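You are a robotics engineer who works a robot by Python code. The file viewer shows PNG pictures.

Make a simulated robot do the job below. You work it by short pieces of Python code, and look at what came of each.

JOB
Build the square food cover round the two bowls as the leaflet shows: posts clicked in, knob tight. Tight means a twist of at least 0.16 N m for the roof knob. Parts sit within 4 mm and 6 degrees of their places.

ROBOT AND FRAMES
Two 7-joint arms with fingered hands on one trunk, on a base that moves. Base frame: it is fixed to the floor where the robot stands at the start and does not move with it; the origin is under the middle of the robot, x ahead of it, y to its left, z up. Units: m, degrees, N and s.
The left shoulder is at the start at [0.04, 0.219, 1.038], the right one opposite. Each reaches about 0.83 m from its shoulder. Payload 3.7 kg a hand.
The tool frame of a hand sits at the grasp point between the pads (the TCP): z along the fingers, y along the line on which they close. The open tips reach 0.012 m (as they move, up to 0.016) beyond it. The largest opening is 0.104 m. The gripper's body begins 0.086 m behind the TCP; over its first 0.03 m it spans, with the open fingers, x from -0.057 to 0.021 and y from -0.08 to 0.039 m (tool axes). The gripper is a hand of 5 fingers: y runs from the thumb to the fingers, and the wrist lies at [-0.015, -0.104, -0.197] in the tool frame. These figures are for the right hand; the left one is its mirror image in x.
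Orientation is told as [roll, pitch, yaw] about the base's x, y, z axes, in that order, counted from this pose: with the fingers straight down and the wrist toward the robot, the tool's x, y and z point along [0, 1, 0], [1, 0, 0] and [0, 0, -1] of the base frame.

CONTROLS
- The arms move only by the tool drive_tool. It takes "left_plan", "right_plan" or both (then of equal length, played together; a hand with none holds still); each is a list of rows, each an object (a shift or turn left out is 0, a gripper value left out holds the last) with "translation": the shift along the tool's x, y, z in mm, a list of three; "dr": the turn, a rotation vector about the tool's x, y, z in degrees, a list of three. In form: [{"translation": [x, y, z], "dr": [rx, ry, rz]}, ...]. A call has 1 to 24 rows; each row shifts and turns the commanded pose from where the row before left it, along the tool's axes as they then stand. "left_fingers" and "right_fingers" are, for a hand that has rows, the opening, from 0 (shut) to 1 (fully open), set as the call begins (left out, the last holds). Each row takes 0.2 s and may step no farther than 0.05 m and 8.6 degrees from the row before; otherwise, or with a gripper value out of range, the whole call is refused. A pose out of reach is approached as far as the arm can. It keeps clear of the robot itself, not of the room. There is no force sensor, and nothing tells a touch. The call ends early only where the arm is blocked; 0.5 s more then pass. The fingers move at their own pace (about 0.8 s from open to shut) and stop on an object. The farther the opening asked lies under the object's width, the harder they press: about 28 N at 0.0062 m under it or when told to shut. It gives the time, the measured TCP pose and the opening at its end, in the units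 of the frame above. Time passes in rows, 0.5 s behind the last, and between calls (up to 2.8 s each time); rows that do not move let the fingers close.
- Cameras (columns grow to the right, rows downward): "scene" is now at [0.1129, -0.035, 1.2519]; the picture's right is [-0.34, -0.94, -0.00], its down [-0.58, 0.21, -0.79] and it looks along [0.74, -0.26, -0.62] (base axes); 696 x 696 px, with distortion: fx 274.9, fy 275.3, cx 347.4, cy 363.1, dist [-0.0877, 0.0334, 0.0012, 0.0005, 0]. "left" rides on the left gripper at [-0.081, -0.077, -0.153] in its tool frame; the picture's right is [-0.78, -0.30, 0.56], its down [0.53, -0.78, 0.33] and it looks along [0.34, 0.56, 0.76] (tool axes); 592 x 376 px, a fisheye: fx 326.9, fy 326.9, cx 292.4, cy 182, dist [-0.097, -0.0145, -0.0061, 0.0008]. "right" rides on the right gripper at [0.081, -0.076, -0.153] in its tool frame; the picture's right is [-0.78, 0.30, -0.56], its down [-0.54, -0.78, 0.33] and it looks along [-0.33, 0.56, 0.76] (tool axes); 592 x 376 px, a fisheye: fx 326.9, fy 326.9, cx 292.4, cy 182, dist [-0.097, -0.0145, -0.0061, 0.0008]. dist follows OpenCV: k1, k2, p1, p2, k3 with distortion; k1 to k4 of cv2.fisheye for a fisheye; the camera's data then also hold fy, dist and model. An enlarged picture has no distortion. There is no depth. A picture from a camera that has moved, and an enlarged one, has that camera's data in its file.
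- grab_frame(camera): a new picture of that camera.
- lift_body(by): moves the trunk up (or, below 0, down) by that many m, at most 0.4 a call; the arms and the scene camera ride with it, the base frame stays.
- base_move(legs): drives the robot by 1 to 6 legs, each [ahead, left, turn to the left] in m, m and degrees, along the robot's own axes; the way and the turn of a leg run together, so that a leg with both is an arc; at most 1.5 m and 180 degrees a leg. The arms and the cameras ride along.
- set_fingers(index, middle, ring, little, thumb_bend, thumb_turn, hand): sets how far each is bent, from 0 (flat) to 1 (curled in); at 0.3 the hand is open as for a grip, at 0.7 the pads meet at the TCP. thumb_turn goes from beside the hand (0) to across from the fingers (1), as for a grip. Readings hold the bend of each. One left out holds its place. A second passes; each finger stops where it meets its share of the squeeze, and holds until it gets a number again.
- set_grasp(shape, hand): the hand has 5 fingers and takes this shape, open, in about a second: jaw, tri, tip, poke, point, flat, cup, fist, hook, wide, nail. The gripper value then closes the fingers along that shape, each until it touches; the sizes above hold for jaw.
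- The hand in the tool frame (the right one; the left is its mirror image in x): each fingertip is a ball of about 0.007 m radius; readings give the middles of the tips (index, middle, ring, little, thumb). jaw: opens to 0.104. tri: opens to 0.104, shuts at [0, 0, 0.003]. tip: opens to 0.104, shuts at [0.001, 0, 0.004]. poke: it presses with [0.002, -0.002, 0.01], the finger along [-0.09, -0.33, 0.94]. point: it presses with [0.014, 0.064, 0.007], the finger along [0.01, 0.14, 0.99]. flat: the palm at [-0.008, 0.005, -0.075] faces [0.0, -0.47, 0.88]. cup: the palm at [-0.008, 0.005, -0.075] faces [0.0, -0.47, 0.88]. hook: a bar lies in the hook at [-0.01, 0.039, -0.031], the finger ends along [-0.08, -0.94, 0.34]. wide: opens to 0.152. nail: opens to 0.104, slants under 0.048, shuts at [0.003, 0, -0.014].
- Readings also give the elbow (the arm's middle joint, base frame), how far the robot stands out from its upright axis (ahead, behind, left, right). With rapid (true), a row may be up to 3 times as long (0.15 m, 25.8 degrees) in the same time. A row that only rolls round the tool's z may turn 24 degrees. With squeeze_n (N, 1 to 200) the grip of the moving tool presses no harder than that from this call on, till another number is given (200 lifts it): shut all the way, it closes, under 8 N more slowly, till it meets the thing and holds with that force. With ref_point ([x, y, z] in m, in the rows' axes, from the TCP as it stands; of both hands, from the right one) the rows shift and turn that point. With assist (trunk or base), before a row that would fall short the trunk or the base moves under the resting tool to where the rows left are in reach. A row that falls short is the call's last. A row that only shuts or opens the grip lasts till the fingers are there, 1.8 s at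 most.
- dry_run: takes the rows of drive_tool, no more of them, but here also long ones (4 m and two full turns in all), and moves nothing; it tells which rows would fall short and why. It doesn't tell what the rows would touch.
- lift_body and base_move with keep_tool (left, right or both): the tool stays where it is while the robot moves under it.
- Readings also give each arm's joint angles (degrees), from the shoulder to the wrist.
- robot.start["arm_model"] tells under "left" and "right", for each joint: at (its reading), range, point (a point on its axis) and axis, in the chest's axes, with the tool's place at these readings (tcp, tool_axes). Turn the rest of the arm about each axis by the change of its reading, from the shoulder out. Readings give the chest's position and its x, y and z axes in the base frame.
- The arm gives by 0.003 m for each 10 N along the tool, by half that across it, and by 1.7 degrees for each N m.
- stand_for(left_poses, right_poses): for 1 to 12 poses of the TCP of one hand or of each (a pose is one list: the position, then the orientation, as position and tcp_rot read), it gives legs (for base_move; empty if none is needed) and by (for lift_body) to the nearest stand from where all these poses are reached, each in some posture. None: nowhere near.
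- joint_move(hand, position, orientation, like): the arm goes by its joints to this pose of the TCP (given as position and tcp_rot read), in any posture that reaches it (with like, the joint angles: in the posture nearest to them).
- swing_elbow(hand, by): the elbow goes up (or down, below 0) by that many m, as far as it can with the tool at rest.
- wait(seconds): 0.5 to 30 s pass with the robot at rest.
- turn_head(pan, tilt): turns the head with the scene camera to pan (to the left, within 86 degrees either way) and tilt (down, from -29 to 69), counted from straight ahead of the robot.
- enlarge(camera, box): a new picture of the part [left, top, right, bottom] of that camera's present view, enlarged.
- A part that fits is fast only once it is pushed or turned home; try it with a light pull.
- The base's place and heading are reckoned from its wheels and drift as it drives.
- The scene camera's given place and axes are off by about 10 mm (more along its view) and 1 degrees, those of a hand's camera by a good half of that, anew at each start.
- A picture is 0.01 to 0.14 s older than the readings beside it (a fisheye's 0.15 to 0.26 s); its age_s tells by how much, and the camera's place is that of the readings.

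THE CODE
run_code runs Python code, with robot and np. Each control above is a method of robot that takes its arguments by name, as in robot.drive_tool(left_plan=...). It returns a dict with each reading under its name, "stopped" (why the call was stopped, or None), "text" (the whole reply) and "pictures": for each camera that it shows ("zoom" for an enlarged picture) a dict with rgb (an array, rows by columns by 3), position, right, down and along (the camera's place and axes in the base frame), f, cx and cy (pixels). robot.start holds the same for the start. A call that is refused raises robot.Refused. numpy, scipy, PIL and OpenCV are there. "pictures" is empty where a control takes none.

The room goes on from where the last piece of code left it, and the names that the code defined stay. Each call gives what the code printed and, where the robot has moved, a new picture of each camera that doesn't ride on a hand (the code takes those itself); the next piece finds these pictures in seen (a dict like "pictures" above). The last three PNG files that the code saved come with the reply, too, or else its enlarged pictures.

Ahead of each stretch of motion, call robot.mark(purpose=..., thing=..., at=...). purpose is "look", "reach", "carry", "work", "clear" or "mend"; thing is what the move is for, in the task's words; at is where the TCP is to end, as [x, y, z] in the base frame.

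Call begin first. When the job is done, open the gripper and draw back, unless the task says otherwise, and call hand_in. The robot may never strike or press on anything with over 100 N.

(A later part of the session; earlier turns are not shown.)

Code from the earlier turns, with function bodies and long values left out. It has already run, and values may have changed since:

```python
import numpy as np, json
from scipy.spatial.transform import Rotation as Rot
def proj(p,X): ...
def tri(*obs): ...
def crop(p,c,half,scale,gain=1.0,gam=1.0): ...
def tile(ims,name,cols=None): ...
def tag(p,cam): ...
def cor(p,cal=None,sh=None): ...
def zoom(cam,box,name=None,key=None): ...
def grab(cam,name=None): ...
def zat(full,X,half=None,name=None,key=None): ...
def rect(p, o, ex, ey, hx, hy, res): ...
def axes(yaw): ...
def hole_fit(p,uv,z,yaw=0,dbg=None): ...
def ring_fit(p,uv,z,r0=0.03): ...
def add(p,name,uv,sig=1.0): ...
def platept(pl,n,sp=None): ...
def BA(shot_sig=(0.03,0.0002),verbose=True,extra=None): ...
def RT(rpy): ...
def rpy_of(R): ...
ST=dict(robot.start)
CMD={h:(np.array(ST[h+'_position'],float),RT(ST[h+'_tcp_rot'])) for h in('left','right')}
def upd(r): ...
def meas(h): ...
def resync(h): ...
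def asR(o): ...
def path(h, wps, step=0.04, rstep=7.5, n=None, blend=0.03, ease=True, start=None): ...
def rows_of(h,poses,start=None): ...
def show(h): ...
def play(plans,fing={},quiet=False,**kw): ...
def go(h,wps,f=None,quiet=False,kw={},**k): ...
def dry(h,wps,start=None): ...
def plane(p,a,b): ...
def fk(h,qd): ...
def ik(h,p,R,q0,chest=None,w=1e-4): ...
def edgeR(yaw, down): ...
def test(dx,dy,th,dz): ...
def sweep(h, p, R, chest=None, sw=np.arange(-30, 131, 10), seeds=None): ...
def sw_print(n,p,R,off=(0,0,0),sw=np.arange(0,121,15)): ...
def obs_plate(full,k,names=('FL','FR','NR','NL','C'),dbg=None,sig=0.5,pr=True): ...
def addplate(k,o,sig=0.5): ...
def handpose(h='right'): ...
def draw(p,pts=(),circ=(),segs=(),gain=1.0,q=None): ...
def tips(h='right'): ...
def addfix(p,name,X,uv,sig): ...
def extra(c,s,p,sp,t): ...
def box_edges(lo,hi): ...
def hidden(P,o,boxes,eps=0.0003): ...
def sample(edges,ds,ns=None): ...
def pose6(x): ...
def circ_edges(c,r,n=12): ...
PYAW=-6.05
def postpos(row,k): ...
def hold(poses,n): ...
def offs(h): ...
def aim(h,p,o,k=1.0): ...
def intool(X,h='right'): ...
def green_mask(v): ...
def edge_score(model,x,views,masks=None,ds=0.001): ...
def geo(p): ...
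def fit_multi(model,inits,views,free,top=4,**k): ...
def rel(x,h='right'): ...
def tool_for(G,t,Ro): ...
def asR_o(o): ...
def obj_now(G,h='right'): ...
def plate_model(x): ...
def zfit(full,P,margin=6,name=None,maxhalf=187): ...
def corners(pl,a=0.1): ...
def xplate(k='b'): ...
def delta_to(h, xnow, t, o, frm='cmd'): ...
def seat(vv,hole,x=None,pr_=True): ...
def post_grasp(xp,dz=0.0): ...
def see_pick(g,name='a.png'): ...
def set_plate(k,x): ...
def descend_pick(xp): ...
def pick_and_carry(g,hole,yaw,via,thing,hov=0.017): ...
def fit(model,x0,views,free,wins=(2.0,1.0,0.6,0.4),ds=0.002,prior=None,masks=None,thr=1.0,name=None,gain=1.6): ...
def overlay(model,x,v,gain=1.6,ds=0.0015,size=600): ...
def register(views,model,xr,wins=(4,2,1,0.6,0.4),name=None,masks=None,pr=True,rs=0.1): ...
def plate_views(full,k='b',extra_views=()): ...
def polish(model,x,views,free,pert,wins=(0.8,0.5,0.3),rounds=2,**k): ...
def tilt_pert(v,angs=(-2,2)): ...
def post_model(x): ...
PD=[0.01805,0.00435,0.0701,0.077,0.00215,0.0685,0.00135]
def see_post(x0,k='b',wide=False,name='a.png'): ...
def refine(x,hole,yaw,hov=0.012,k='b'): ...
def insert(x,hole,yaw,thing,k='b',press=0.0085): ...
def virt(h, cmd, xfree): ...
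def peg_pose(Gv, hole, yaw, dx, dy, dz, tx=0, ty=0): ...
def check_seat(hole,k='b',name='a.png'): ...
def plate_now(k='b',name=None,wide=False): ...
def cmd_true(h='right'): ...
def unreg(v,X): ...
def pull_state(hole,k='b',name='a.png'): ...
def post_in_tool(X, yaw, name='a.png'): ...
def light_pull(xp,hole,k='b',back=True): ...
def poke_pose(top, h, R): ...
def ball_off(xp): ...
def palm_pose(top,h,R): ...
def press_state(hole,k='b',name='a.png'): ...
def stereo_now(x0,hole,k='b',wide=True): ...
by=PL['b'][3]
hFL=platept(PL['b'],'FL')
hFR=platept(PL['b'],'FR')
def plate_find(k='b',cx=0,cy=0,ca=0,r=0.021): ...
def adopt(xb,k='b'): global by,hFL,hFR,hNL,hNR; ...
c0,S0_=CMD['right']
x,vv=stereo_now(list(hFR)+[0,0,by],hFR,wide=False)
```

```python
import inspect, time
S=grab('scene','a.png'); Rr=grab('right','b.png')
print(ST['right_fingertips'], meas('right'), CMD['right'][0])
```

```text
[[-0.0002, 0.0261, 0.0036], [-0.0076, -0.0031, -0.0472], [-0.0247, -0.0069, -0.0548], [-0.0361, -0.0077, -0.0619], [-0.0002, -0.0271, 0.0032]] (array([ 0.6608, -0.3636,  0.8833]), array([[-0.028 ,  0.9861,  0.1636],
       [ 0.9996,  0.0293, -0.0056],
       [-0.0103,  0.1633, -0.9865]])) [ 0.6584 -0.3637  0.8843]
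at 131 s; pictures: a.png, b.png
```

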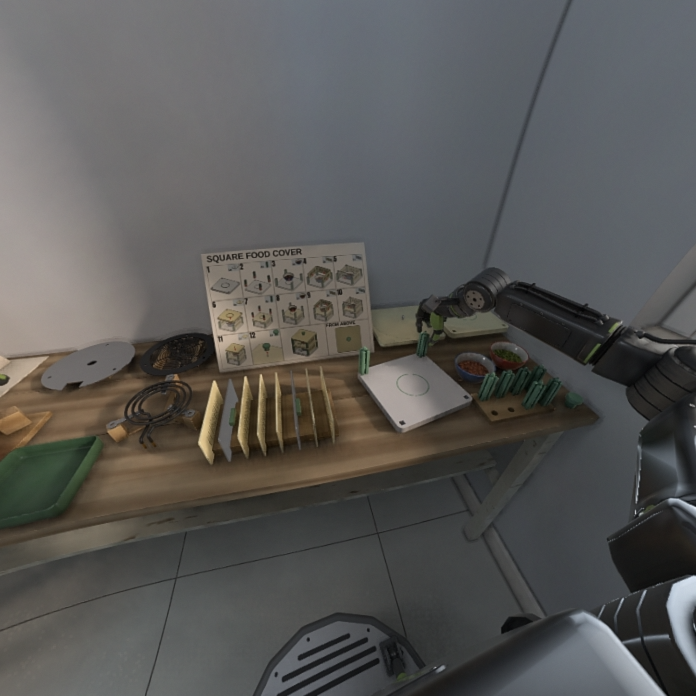

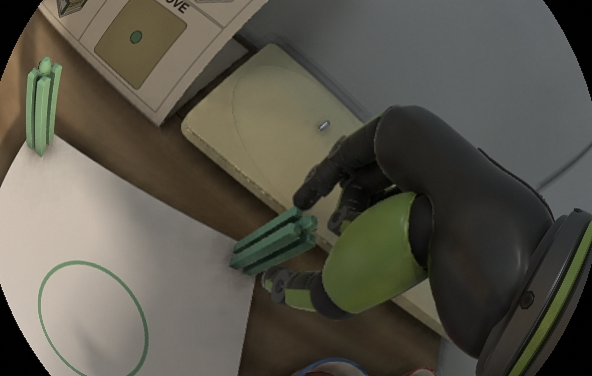

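```python
OFF=0.0056
def post_grasp2(xp,dz=0.0,pitch=-8,dyaw=-3):
    yaw=xp[5]+dyaw; R=Rot.from_euler('z',yaw,degrees=True).as_matrix()@RT([0,pitch,0])
    mid=np.array(xp[:3])+[0,0,0.055+dz]
    return mid-R@np.array([OFF+0.0003,0.0005,0.004]),R
xp=np.r_[hFL,0,0,by]; w=post_grasp2(xp); c0,S0_=CMD['right']
robot.mark(purpose='mend',thing='second post',at=[float(v) for v in w[0]])
wps=[(c0+[0,0,0.036],S0_),(w[0]+[0,0,0.046],w[1]),w]
ps=hold(path('right',wps,step=0.035,blend=0.03),3)
print(len(ps)); play({'right':ps})
x=post_in_tool(hFL,by); print('axis in tool at grip height',(intool(x[:3]+[0,0,0.055])*1e3).round(1), ST['right_fingertips'])
```

```text
11
t=132.8 right pos [ 0.6477 -0.1987  0.8761] rot [0.1, -8.0, 3.0] gap 0.0384 | meas-cmd mm [ 3.   0.3 -1.4] deg [ 0.1   0.01 -0.2 ] stopped None
post seen off [-0.3  2.3 -0.6] 6.7 0.722 tip in tool [  8.1   0.4 -19. ]
axis in tool at grip height [ 8.  -2.7  2.8] [[-0.0002, 0.0261, 0.0036], [-0.0076, -0.0031, -0.0472], [-0.0247, -0.0069, -0.0548], [-0.0361, -0.0077, -0.0619], [-0.0002, -0.0271, 0.0032]]
at 133 s; pictures: scene, a.png
```

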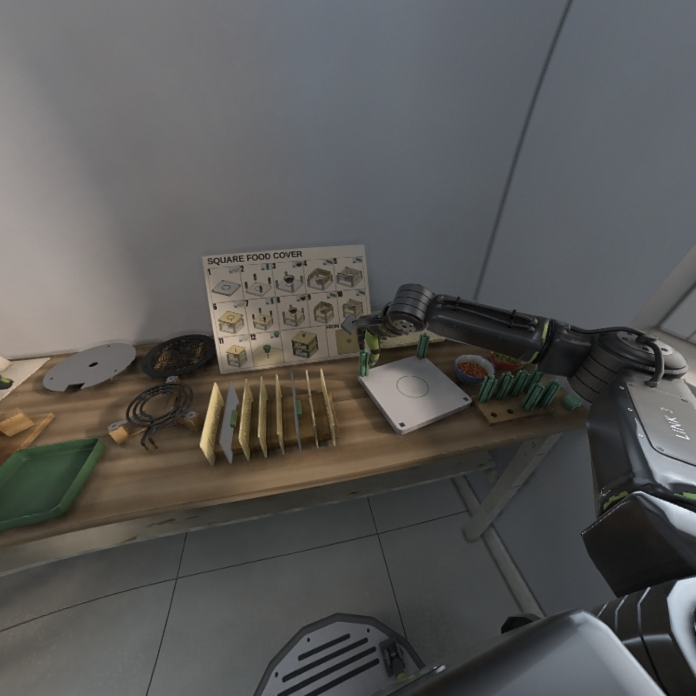

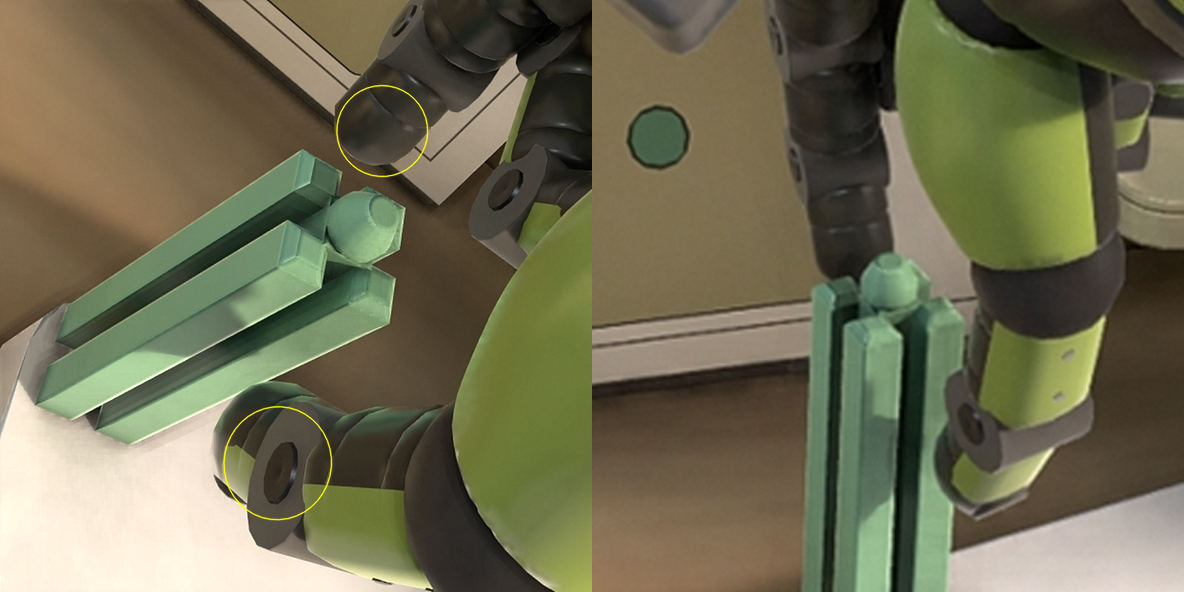

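```python
c0,S0_=CMD['right']; c1=c0+S0_@np.array([0.0014,-0.0022,0]); 
play({'right':[(c1,S0_)]*2},quiet=True)
play({'right':[(c1,S0_)]},{'right':0.0},squeeze_n=15)
print(ST['right_fingertips'])
x,vv=stereo_now(list(hFL)+[0,0,by],hFL,wide=False); G=rel(x); print(G, offs('right')[0]*1e3)
xb=plate_now()
```

```text
t=135.1 right pos [ 0.6442 -0.1966  0.8757] rot [0.0, -7.9, 3.0] gap 0.0137 | meas-cmd mm [ 1.8  1.1 -1.4] deg [-0.01  0.1  -0.21] stopped None
[[0.0011, 0.0111, 0.0039], [-0.008, -0.0032, -0.0516], [-0.0249, -0.0069, -0.0611], [-0.0353, -0.0065, -0.067], [0.0, -0.0142, 0.0025]]
reg scene seen-ref mm [-0.2  0.3  0.2] deg [ 0.04 -0.05  0.05] 0.074 [840]
reg right seen-ref mm [-1.   1.3 -1.7] deg [-0.02 -0.03  0.  ] 0.039 [55, 62, 139, 123]
right [ 0.6445 -0.1919  0.8213  0.1189  1.5361  5.6198] 0.651 | scene says along ray mm 3.7 miss [0.2, 0.2] 0.623
post - socket mm [-0.36  0.82  1.72] [0.12 1.54 5.62] plate yaw 6.21
(array([ 0.0043, -0.0066,  0.055 ]), array([[ 0.0457,  0.999 , -0.0008],
       [ 0.9854, -0.0449,  0.164 ],
       [ 0.1638, -0.0083, -0.9865]])) [ 1.7964  1.1445 -1.4493]
plate moved [-0.  0.] 0.01 0.078 0.88
at 135 s; pictures: scene, a.png
```

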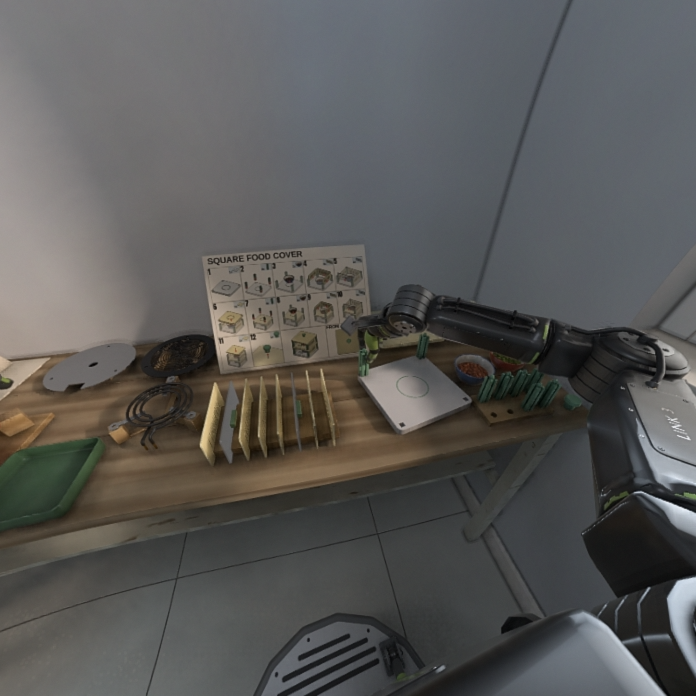

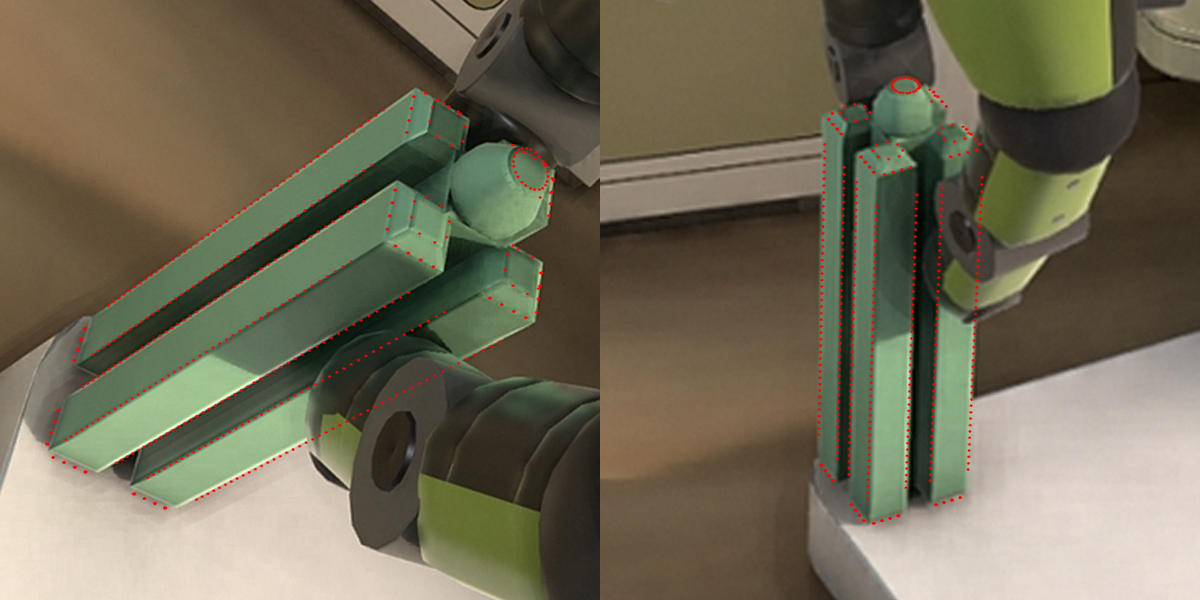

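```python
c0,S0_=CMD['right']; o0=offs('right')[0].copy()
robot.mark(purpose='work',thing='second post',at=[float(v) for v in meas('right')[0]])
c1=c0+np.array([-0.0011,0.0001,0.0])
play({'right':[(c1+[0,0,0.002],S0_),(c1+[0,0,0.0045],S0_),(c1+[0,0,0.0045],S0_)]})
x,vv=stereo_now(list(hFL+[0,0,0.004])+[0,0,by],hFL,wide=False); print(offs('right')[0]*1e3)
pull_state(hFL,name='b.png')
```

```text
t=135.9 right pos [ 0.6426 -0.1965  0.8797] rot [0.0, -8.0, 3.0] gap 0.0136 | meas-cmd mm [ 1.3  1.1 -1.9] deg [ 0.   -0.   -0.21] stopped None
reg scene seen-ref mm [-0.2  0.3  0.2] deg [ 0.05 -0.04  0.05] 0.077 [840]
reg right seen-ref mm [-1.8  1.7  0.4] deg [ 0.09  0.04 -0.04] 0.063 [80, 95, 139, 171, 156]
right [ 0.6452 -0.193   0.8223 -1.3609 -0.1849  9.8903] 0.696 | scene says along ray mm -1.7 miss [0.0, 0.0] 0.611
post - socket mm [-0.52  0.24  4.32] [-1.36 -0.18  9.89] plate yaw 6.21
[ 1.2964  1.1445 -1.9493]
plate [-0.  0.  0.] [ 0.02 -0.01  0.01] 0.083 socket moved [-0.   0.   0.1]
post-socket [0.   0.02 4.43] [-1.61 -0.49 10.  ] 0.61
at 136 s; pictures: scene, a.png, b.png
```

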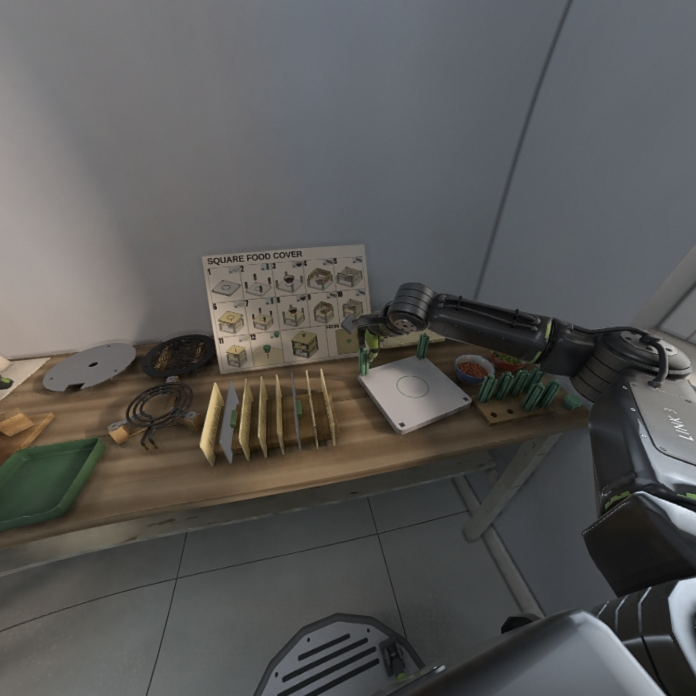

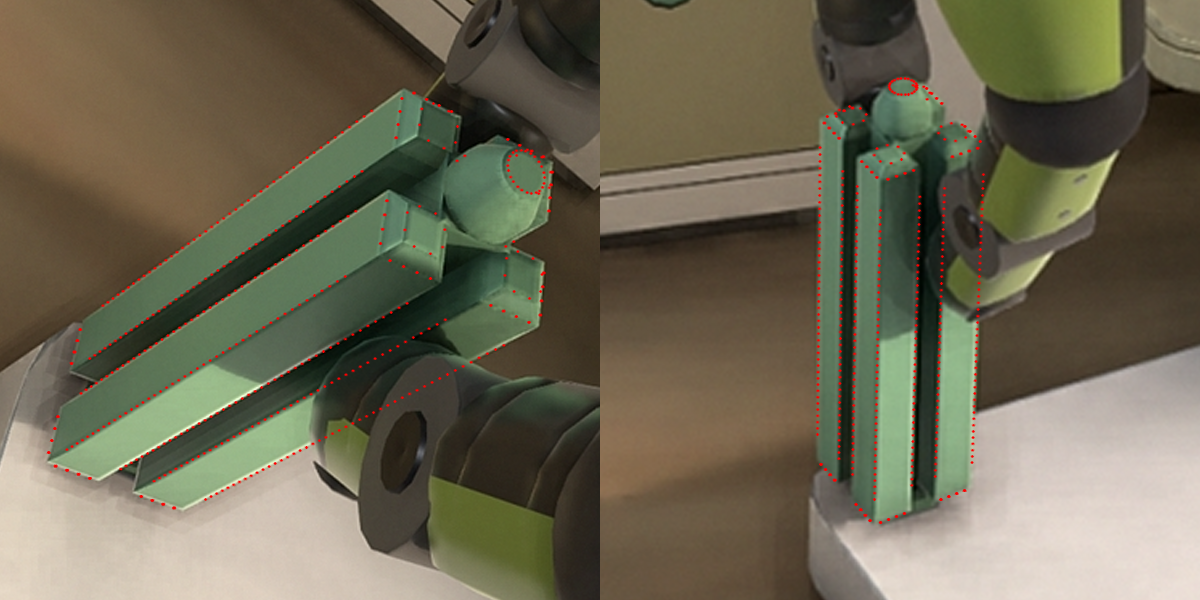

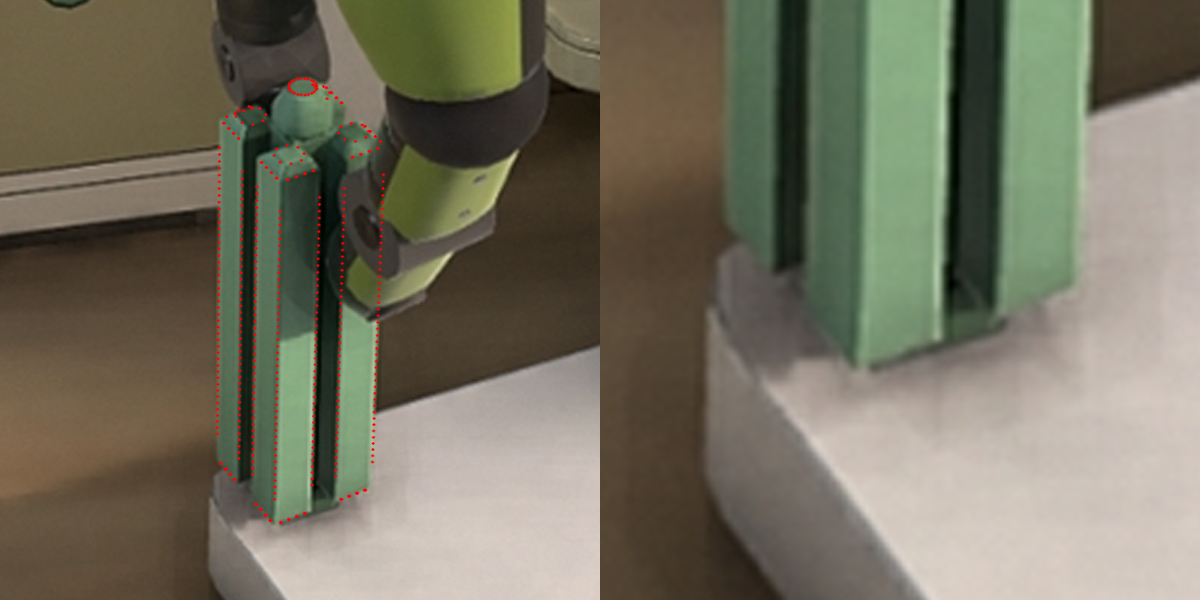

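```python
xn=np.r_[hFL+[0,0,0.0044],-1.5,-0.3,9.95]
w1=delta_to('right',xn,hFL+[0,0,0.003],[0,0,by]); o0=offs('right')[0].copy()
ps=[w1,(w1[0]+[0,0,-0.003],w1[1])]+[(w1[0]+[0,0,-0.003-0.0085*i/4],w1[1]) for i in (1,2,3,4)]
play({'right':hold(ps,1)}); print('give',((offs('right')[0]-o0)*1e3).round(1),ST['right_fingertips'])
xb,y=check_seat(hFL); wseat=(w1[0]+[0,0,-0.003],w1[1])
```

```text
t=137.5 right pos [ 0.6444 -0.199   0.8733] rot [1.5, -8.0, -0.7] gap 0.0137 | meas-cmd mm [ 2.9 -0.1  4.6] deg [ 0.03 -0.48  0.02] stopped None
give [ 1.6 -1.2  6.6] [[0.0028, 0.0115, 0.0041], [-0.0076, -0.0017, -0.0586], [-0.0247, -0.0047, -0.0649], [-0.0376, -0.0042, -0.0706], [0.001, -0.0149, 0.0025]]
plate moved [-0.1  0.3  0.2] [ 0.05 -0.06  0.06] 0.081
scene off mm [-0.   -0.01  0.11] [-0.12 -0.2   7.23] 0.633
at 137 s; pictures: scene, a.png
```

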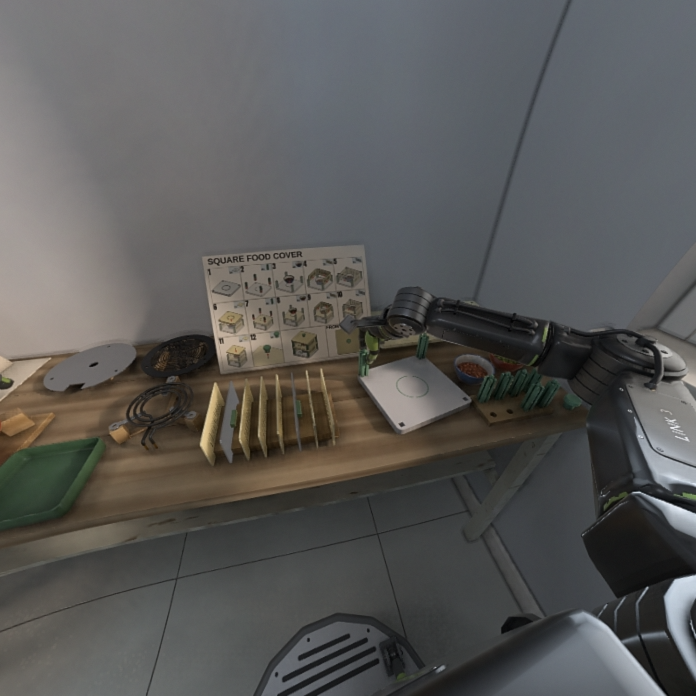

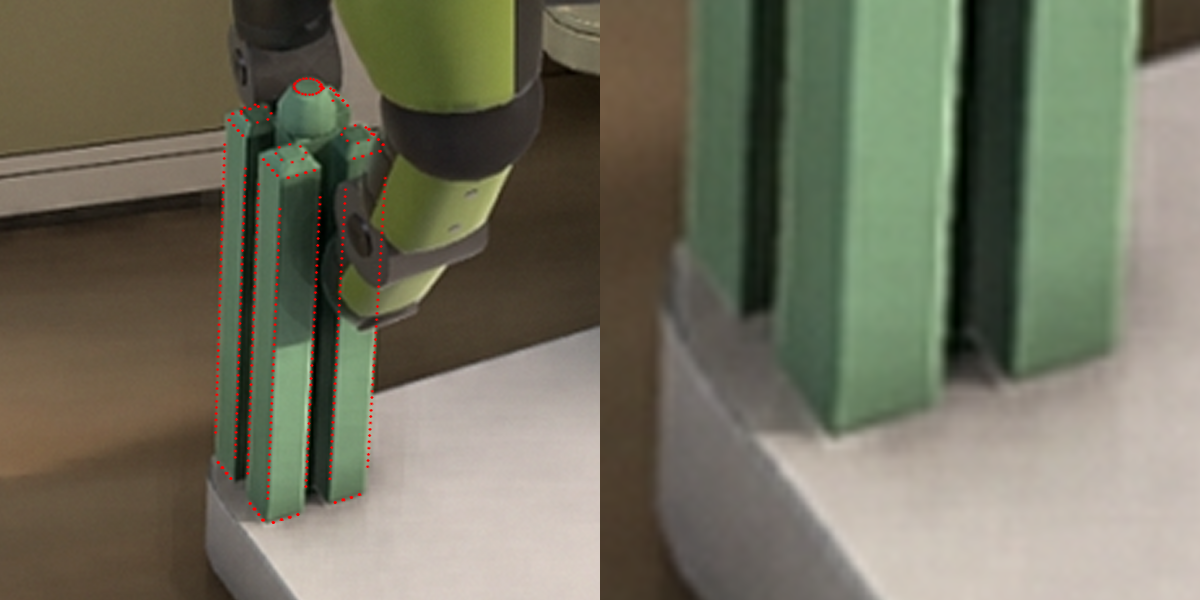

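```python
c0,S0_=CMD['right']
play({'right':[(wseat[0]+[0,0,-0.004],S0_),(wseat[0]+[0,0,0.0],S0_),(wseat[0]+[0,0,0.0025],S0_),(wseat[0]+[0,0,0.0025],S0_)]})
print(ST['right_fingertips']); pull_state(hFL)
```

```text
t=138.4 right pos [ 0.6439 -0.1992  0.8768] rot [1.3, -7.3, -0.6] gap 0.0134 | meas-cmd mm [ 2.4 -0.3 -2.9] deg [-0.16  0.23  0.1 ] stopped None
[[0.0028, 0.0115, 0.0041], [-0.0076, -0.0017, -0.0586], [-0.0247, -0.0047, -0.0649], [-0.0376, -0.0042, -0.0706], [0.0016, -0.0154, 0.0032]]
plate [-0.1  0.1  0.7] [ 0.26 -0.24 -0.  ] 0.076 socket moved [-0.1  0.1  1.5]
post-socket [-0.01 -0.02  0.06] [ 0.02 -0.33  7.1 ] 0.611
at 138 s; pictures: scene, a.png
```

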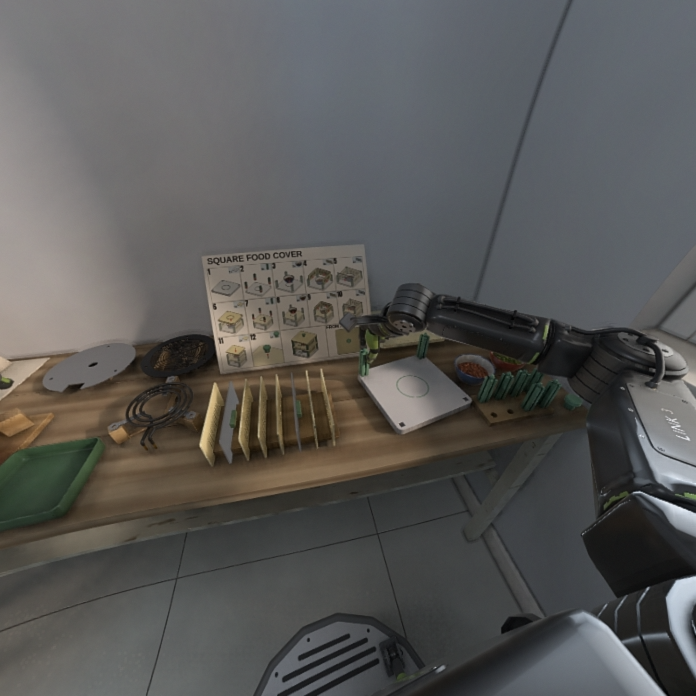

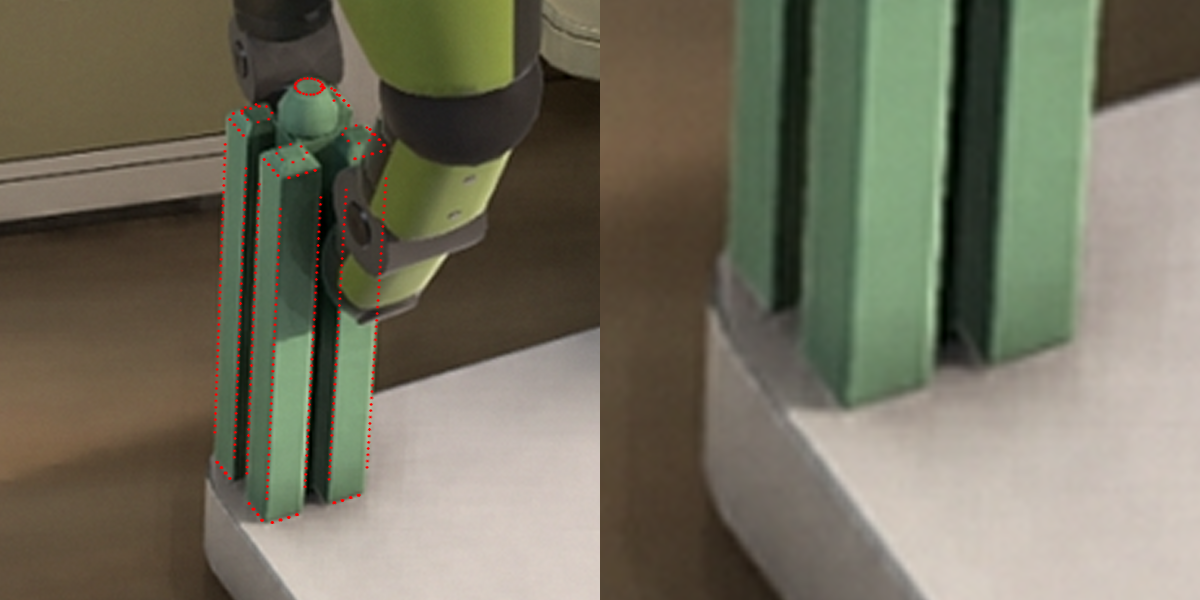

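```python
c0,S0_=CMD['right']; c1=wseat[0]+[0,0,-0.0005]
robot.mark(purpose='clear',thing='second post',at=[float(v) for v in c1+[0,0,0.05]])
play({'right':[(c1,S0_)]*2},{'right':0.0},squeeze_n=2,quiet=True)
play({'right':[(c1,S0_)]*2},{'right':0.28})
print(ST['right_fingertips']); xb=plate_now()
S=grab('scene'); Rr=grab('right'); X=hFL+[0,0,0.055]; tile([crop(zat(Rr,X,70),(296,296),296,1.0,1.4),crop(zat(S,X),(348,348),150,2,1.4)],'a.png')
```

```text
t=141.4 right pos [ 0.6441 -0.1997  0.8745] rot [1.5, -7.4, -0.7] gap 0.0297 | meas-cmd mm [ 2.6 -0.8 -2.2] deg [0.03 0.12 0.02] stopped None
[[-0.0004, 0.0219, 0.0043], [-0.009, -0.004, -0.0472], [-0.0248, -0.0073, -0.0551], [-0.0359, -0.0087, -0.0624], [0.0003, -0.0233, 0.003]]
plate moved [0.2 0.1] -0.09 0.095 0.875
at 141 s; pictures: scene, a.png
```

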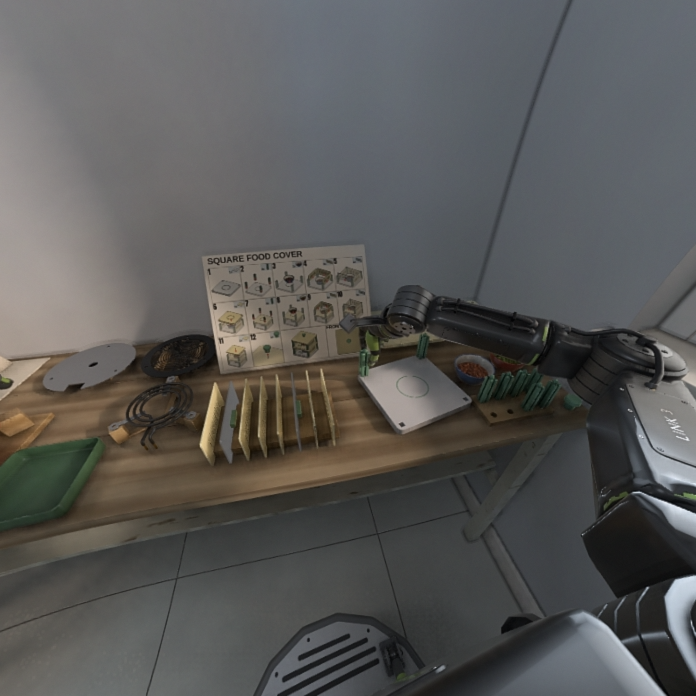

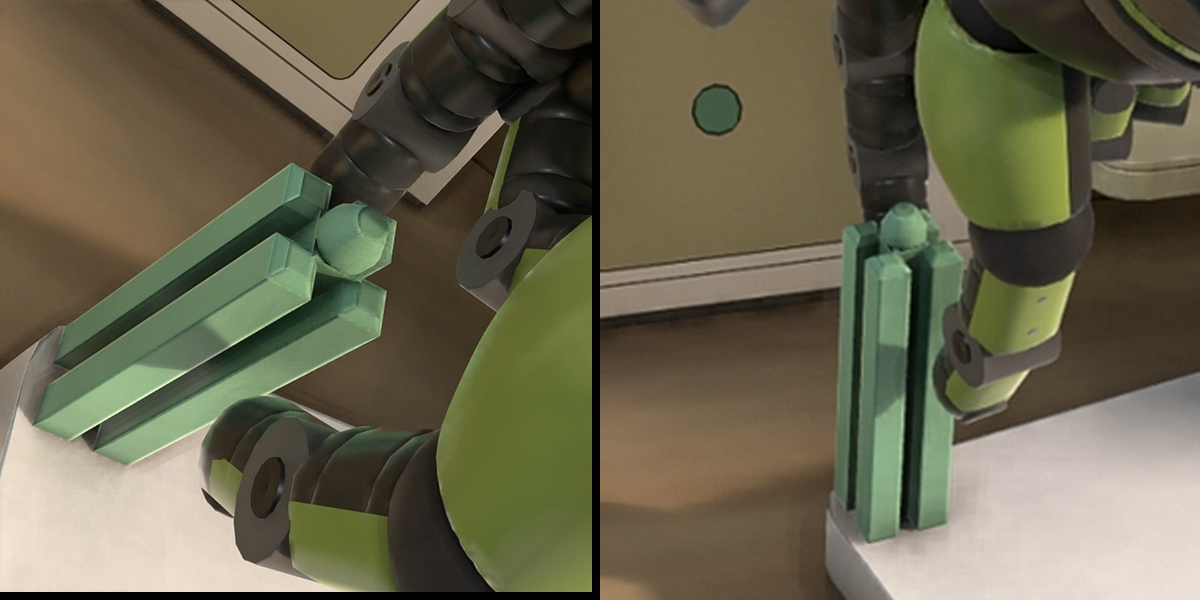

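```python
adopt(xb)
S=grab('scene'); register(plate_views(S,'b'),plate_model,xplate('b'))
HP={}
ims=[]
for row,k in [(1,0),(1,1),(1,2),(1,3),(0,2),(0,3)]:
    g=postpos(row,k); ps=zat(S,g+[0,0,0.04])
    inits=[np.array(list(g+[dx,dy,0])+[0,0,PYAW]+PD) for dx in np.arange(-.003,.0031,.001) for dy in np.arange(-.003,.0031,.001)]
    x,info=fit_multi(post_model,inits,[ps],[0,1,5],wins=(1,0.6,0.4),top=3); HP[row,k]=x[:6].copy(); print(row,k,x[:6],((x[:3]-g)*1e3).round(1),info['score']); ims.append(overlay(post_model,x,ps,1.6,size=400))
tile(ims,'a.png',3)
```

```text
reg scene seen-ref mm [-0.2  0.2  0.3] deg [ 0.05 -0.04  0.03] 0.075 [842]
1 0 [ 0.4809 -0.4256  0.8112  0.      0.     -6.6092] [ 4.2 -0.6  0. ] 0.716
1 1 [ 0.4763 -0.4686  0.8112  0.      0.     -6.6037] [4.3 1.4 0. ] 0.69
1 2 [ 0.4648 -0.5168  0.8112  0.      0.     -0.6348] [-2.4 -1.9  0. ] 0.333
1 3 [ 0.4643 -0.5554  0.8112  0.      0.     -1.8938] [1.9 4.5 0. ] 0.241
0 2 [ 0.4269 -0.5067  0.8112  0.      0.     -6.648 ] [0.5 3.9 0. ] 0.656
0 3 [ 0.4239 -0.5528  0.8112  0.      0.     -6.7789] [2.2 2.7 0. ] 0.416
at 141 s; pictures: a.png
```

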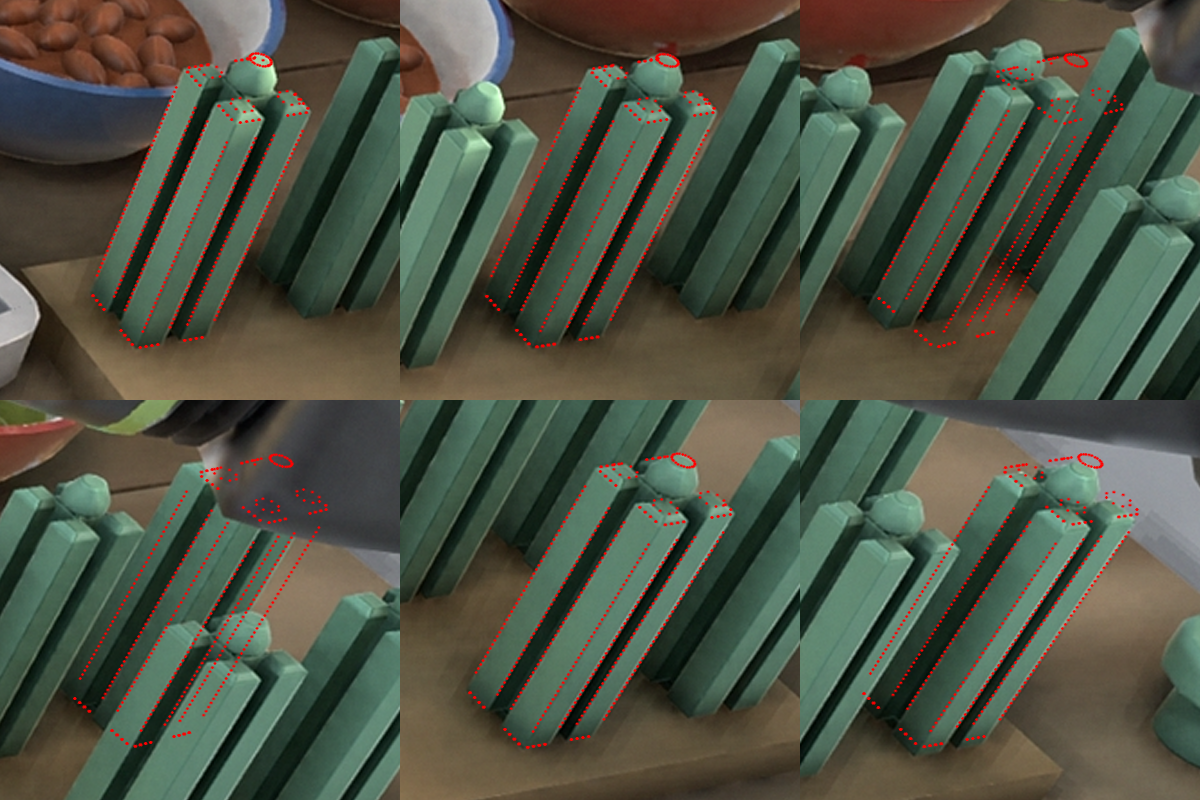

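```python
def reach_post(g,thing,f=0.36,zup=0.925,via=()):
    w=post_grasp2(g,dyaw=-7); c0,S0_=CMD['right']; w=(w[0]-np.array([0.002,0,-0.001]),w[1])
    robot.mark(purpose='reach',thing=thing,at=[float(v) for v in w[0]])
    wps=[(np.r_[c0[:2],max(zup,c0[2]+0.045)],S0_)]+list(via)+[(np.r_[w[0][:2],zup],w[1]),w]
    ps=path('right',wps,step=0.04,blend=0.03); ps=hold(ps,3); print(len(ps)); play({'right':ps},{'right':f},squeeze_n=15)
    x=post_in_tool(np.array(g[:3]),g[5]); m=intool(x[:3]+[0,0,0.055]); print('axis in tool',(m*1e3).round(1)); return x,m
x,m=reach_post(HP[1,0],'third post')
```

```text
14
t=146.9 right pos [ 0.4779 -0.433   0.8714] rot [0.3, -7.9, -13.8] gap 0.0365 | meas-cmd mm [ 1.4 -1.9  0.3] deg [ 0.31  0.03 -0.15] stopped None
post seen off [ 0.1 -0.7 -1.5] -6.0 0.709 tip in tool [  7.3   3.6 -14.9]
axis in tool [7.2 0.5 6.9]
at 147 s; pictures: scene, a.png
```

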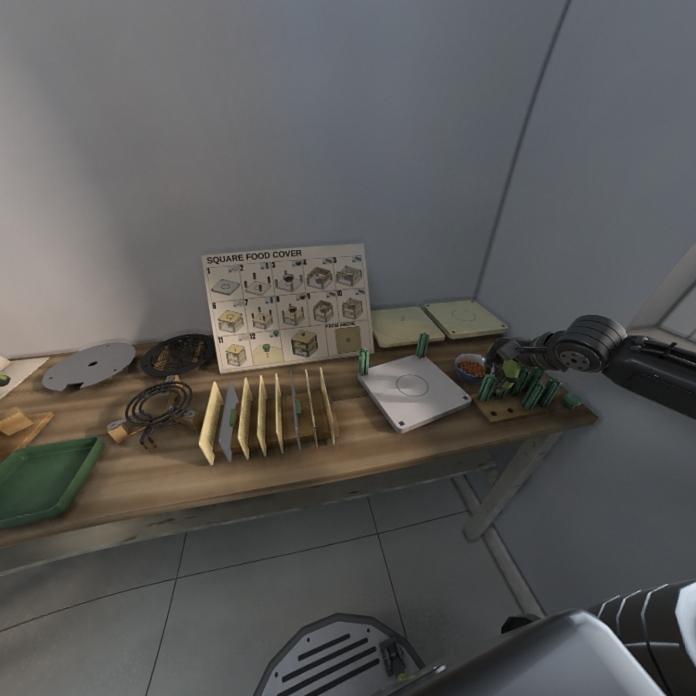

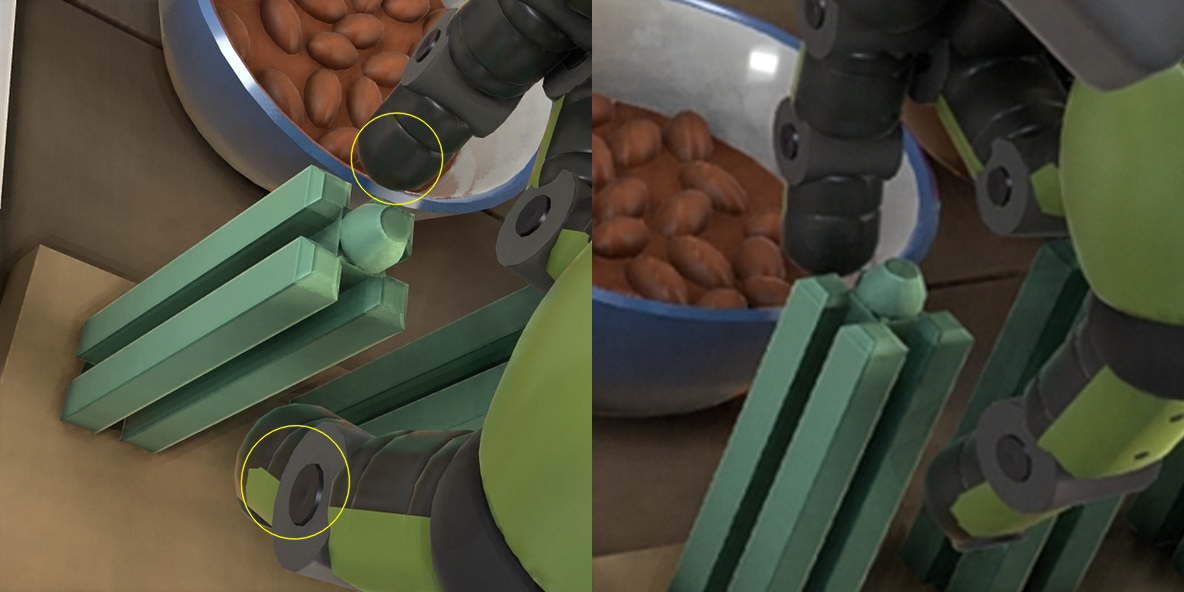

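```python
TGT=np.array([0.0066,-0.0005,0.0035])
def grip_carry(m,g,hole,yaw,thing,k,zc=None,hov=0.015,via=()):
    c0,S0_=CMD['right']; c1=c0+S0_@(m-TGT)
    play({'right':[(c1,S0_)]},quiet=True) if np.linalg.norm(m-TGT)>0.001 else None
    play({'right':[(c1,S0_)]},{'right':0.0},squeeze_n=15); print(ST['right_fingertips'][0],ST['right_fingertips'][4])
    p,R=meas('right'); Ro=asR_o([0,0,g[5]]); G=(TGT-[0.001,0,0]+R.T@np.array([0,0,-0.055]),R.T@Ro)
    w=tool_for(G,hole+[0,0,hov],[0,0,yaw]); w=(w[0]-[0.0015,0,-0.001],w[1])
    robot.mark(purpose='carry',thing=thing,at=[float(v) for v in tool_for(G,hole,[0,0,yaw])[0]])
    up=[(c1+[0,0,0.005],S0_),(c1+[0,0,0.014],S0_)]; zc=zc or w[0][2]+0.022
    wps=[(np.r_[c1[:2],zc],S0_)]+list(via)+[(np.r_[w[0][:2],zc],w[1]),w]
    play({'right':hold(up+path('right',wps,start=up[-1],step=0.04,blend=0.02),3)})
    x,vv=see_post(obj_now(G),k,wide=True); print('post - socket mm',((x[:3]-hole)*1e3).round(2),x[3:6].round(2)); return x,vv
x,vv=grip_carry(m,HP[1,0],hNL,by,'third post','b')
```

```text
t=150.1 right pos [ 0.4803 -0.4311  0.8684] rot [0.2, -7.9, -13.7] gap 0.0146 | meas-cmd mm [ 2.2 -0.2  0.5] deg [ 0.22  0.05 -0.06] stopped None
[0.0015, 0.0135, 0.0041] [-0.0003, -0.0151, 0.0019]
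t=152.8 right pos [ 0.473  -0.2179  0.8907] rot [0.3, -7.9, -1.1] gap 0.0143 | meas-cmd mm [ 1.8 -0.6 -2.4] deg [ 0.1  -0.   -0.12] stopped None
reg scene seen-ref mm [ 0.1 -0.1 -0.1] deg [ 0.03 -0.05  0.04] 0.129 [638]
reg right seen-ref mm [-0.5  0.3  0.7] deg [ 0.08 -0.13  0.09] 0.065 [302, 192, 108, 175, 177]
right [ 0.4767 -0.2135  0.8347 -1.3139 -0.8329  3.0252] 0.748 | scene says along ray mm -1.8 miss [0.2, 0.2] 0.62
post - socket mm [ 3.62 -1.63 16.71] [-1.31 -0.83  3.03]
at 153 s; pictures: scene, a.png
```

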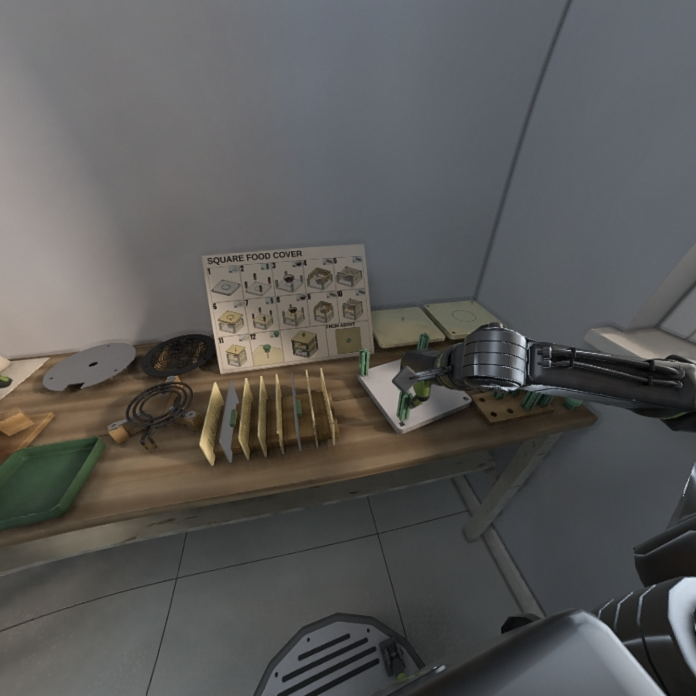

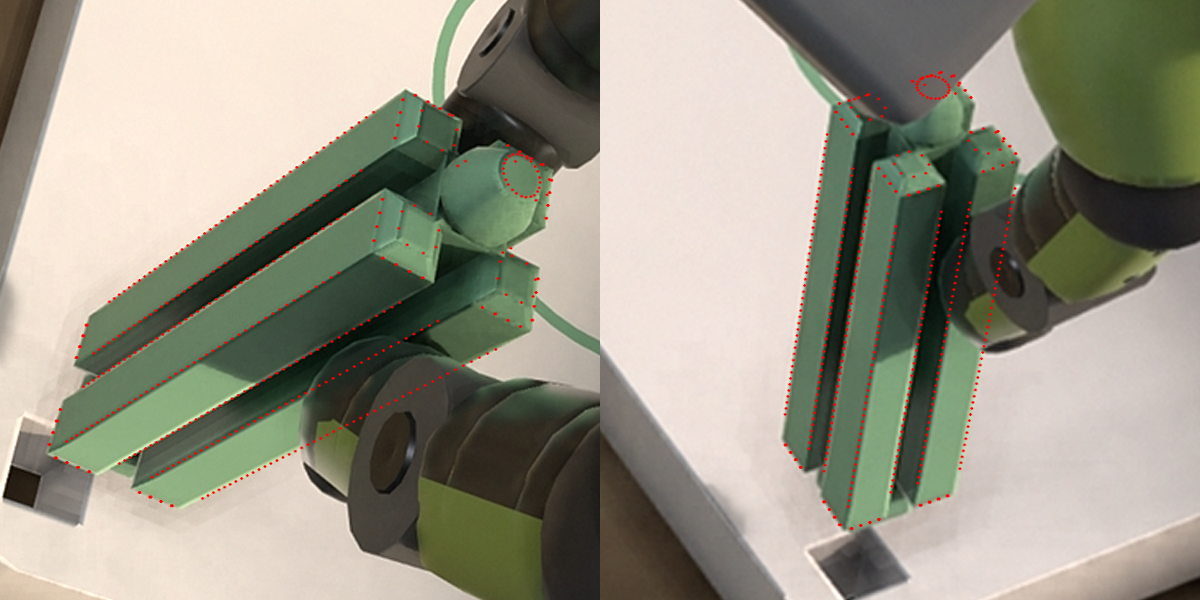

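```python
src=inspect.getsource(see_post).replace("np.clip(s,-0.003,0.003)*0.4","np.clip(s,-0.004,0.004)*0.85"); exec(src); SRC_see_post=src
x,vv=see_post(x,'b'); print(((x[:3]-hNL)*1e3).round(2),x[3:6].round(2))
x,vv=refine(x,hNL,by,hov=0.0105)
```

```text
reg scene seen-ref mm [ 0.1 -0.1 -0.1] deg [ 0.02 -0.05  0.04] 0.126 [641]
reg right seen-ref mm [-0.5  0.3  0.7] deg [ 0.06 -0.14  0.08] 0.061 [319, 191, 105, 174, 172]
right [ 0.4768 -0.2136  0.8345 -1.2667 -0.7766  3.0974] 0.744 | scene says along ray mm -1.7 miss [0.2, 0.2] 0.625
[ 3.38 -1.45 17.18] [-1.27 -0.78  3.1 ]
t=153.9 right pos [ 0.4706 -0.218   0.885 ] rot [1.6, -6.9, 1.8] gap 0.0143 | meas-cmd mm [ 1.7 -0.9 -1.3] deg [ 0.18  0.14 -0.09] stopped None
reg scene seen-ref mm [-0.1 -0.1 -0. ] deg [ 0.02 -0.04  0.03] 0.121 [647]
reg right seen-ref mm [-0.5  1.1 -1.4] deg [ 0.   -0.11  0.11] 0.059 [282, 166, 83, 169, 186]
right [ 0.4733 -0.2124  0.8292 -0.0623  0.1151  6.1462] 0.726 | scene says along ray mm 0.6 miss [0.2, 0.2] 0.715
post - socket mm [ 0.74 -0.89 10.27] [-0.06  0.12  6.15]
at 154 s; pictures: scene, a.png
```

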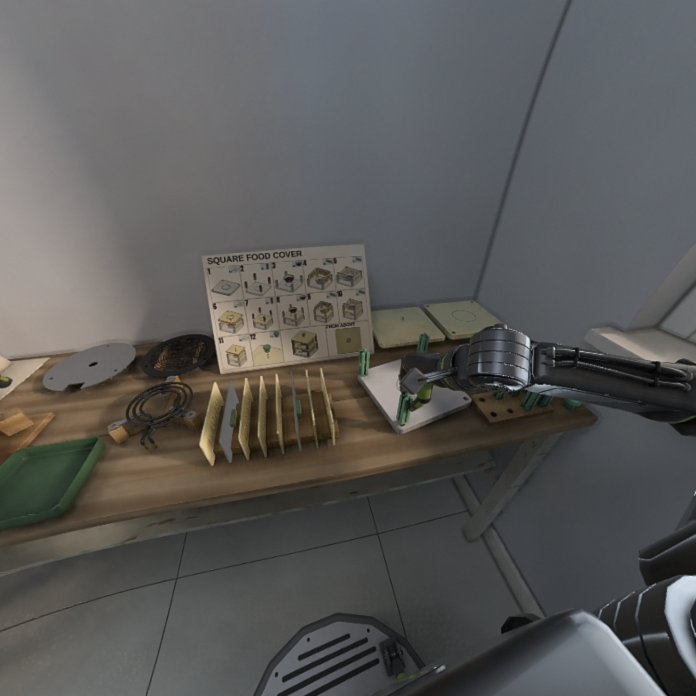

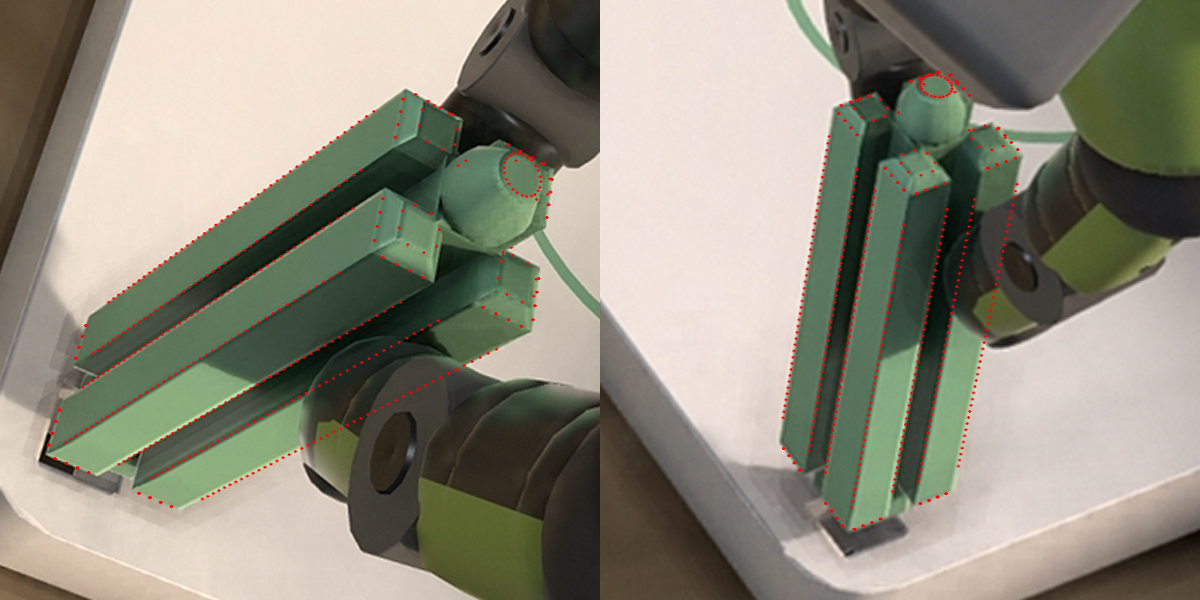

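```python
def try_in(x,hole,yaw,thing,k='b',zt=0.004):
    robot.mark(purpose='work',thing=thing,at=[float(v) for v in delta_to('right',x,hole,[0,0,yaw])[0]])
    e=hole-x[:3]; e[2]=0; h0=x[2]-hole[2]; o0=offs('right')[0][2]; h1=min(h0,0.0095)
    w1=delta_to('right',x,hole+0.1*e+[0,0,h1],[0,0,yaw]); w2=(w1[0]+[0,0,zt-h1],w1[1])
    play({'right':[w1]+path('right',[w2],step=0.003,start=w1,ease=False)})
    give=offs('right')[0][2]-o0; print('give mm',round(give*1e3,1))
    S=grab('scene'); register(plate_views(S,k),plate_model,xplate(k)); ps=zat(S,hole+[0,0,0.025])
    inits=[np.array(list(hole+[0,0,dz])+[a,b,yaw]+PD) for dz in np.arange(0.002,0.0091,0.001) for a in (-2,0,2) for b in (-2,0,2)]
    y,info=fit_multi(post_model,inits,[ps],range(6),wins=(0.8,0.6,0.4),top=4,prior=lambda z:(z[:2]-hole[:2])/0.0002); print('post-socket',((y[:3]-hole)*1e3).round(2),y[3:6].round(2),info['score'])
    tile([overlay(post_model,y,ps,1.3),crop(ps,proj(cor(ps),hole),50,6,1.3)],'a.png')
    return y,give
y,give=try_in(x,hNL,by,'third post')
```

```text
t=154.8 right pos [ 0.4708 -0.2166  0.8816] rot [1.6, -7.2, 1.8] gap 0.0144 | meas-cmd mm [ 2.8 -0.4  1.6] deg [ 0.11 -0.05 -0.06] stopped None
give mm 2.9
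reg scene seen-ref mm [-0.1  0.  -0. ] deg [ 0.04 -0.02 -0.  ] 0.134 [676]
post-socket [0.03 0.05 6.43] [-1.06 -0.27  5.89] 0.585
at 155 s; pictures: scene, a.png
```

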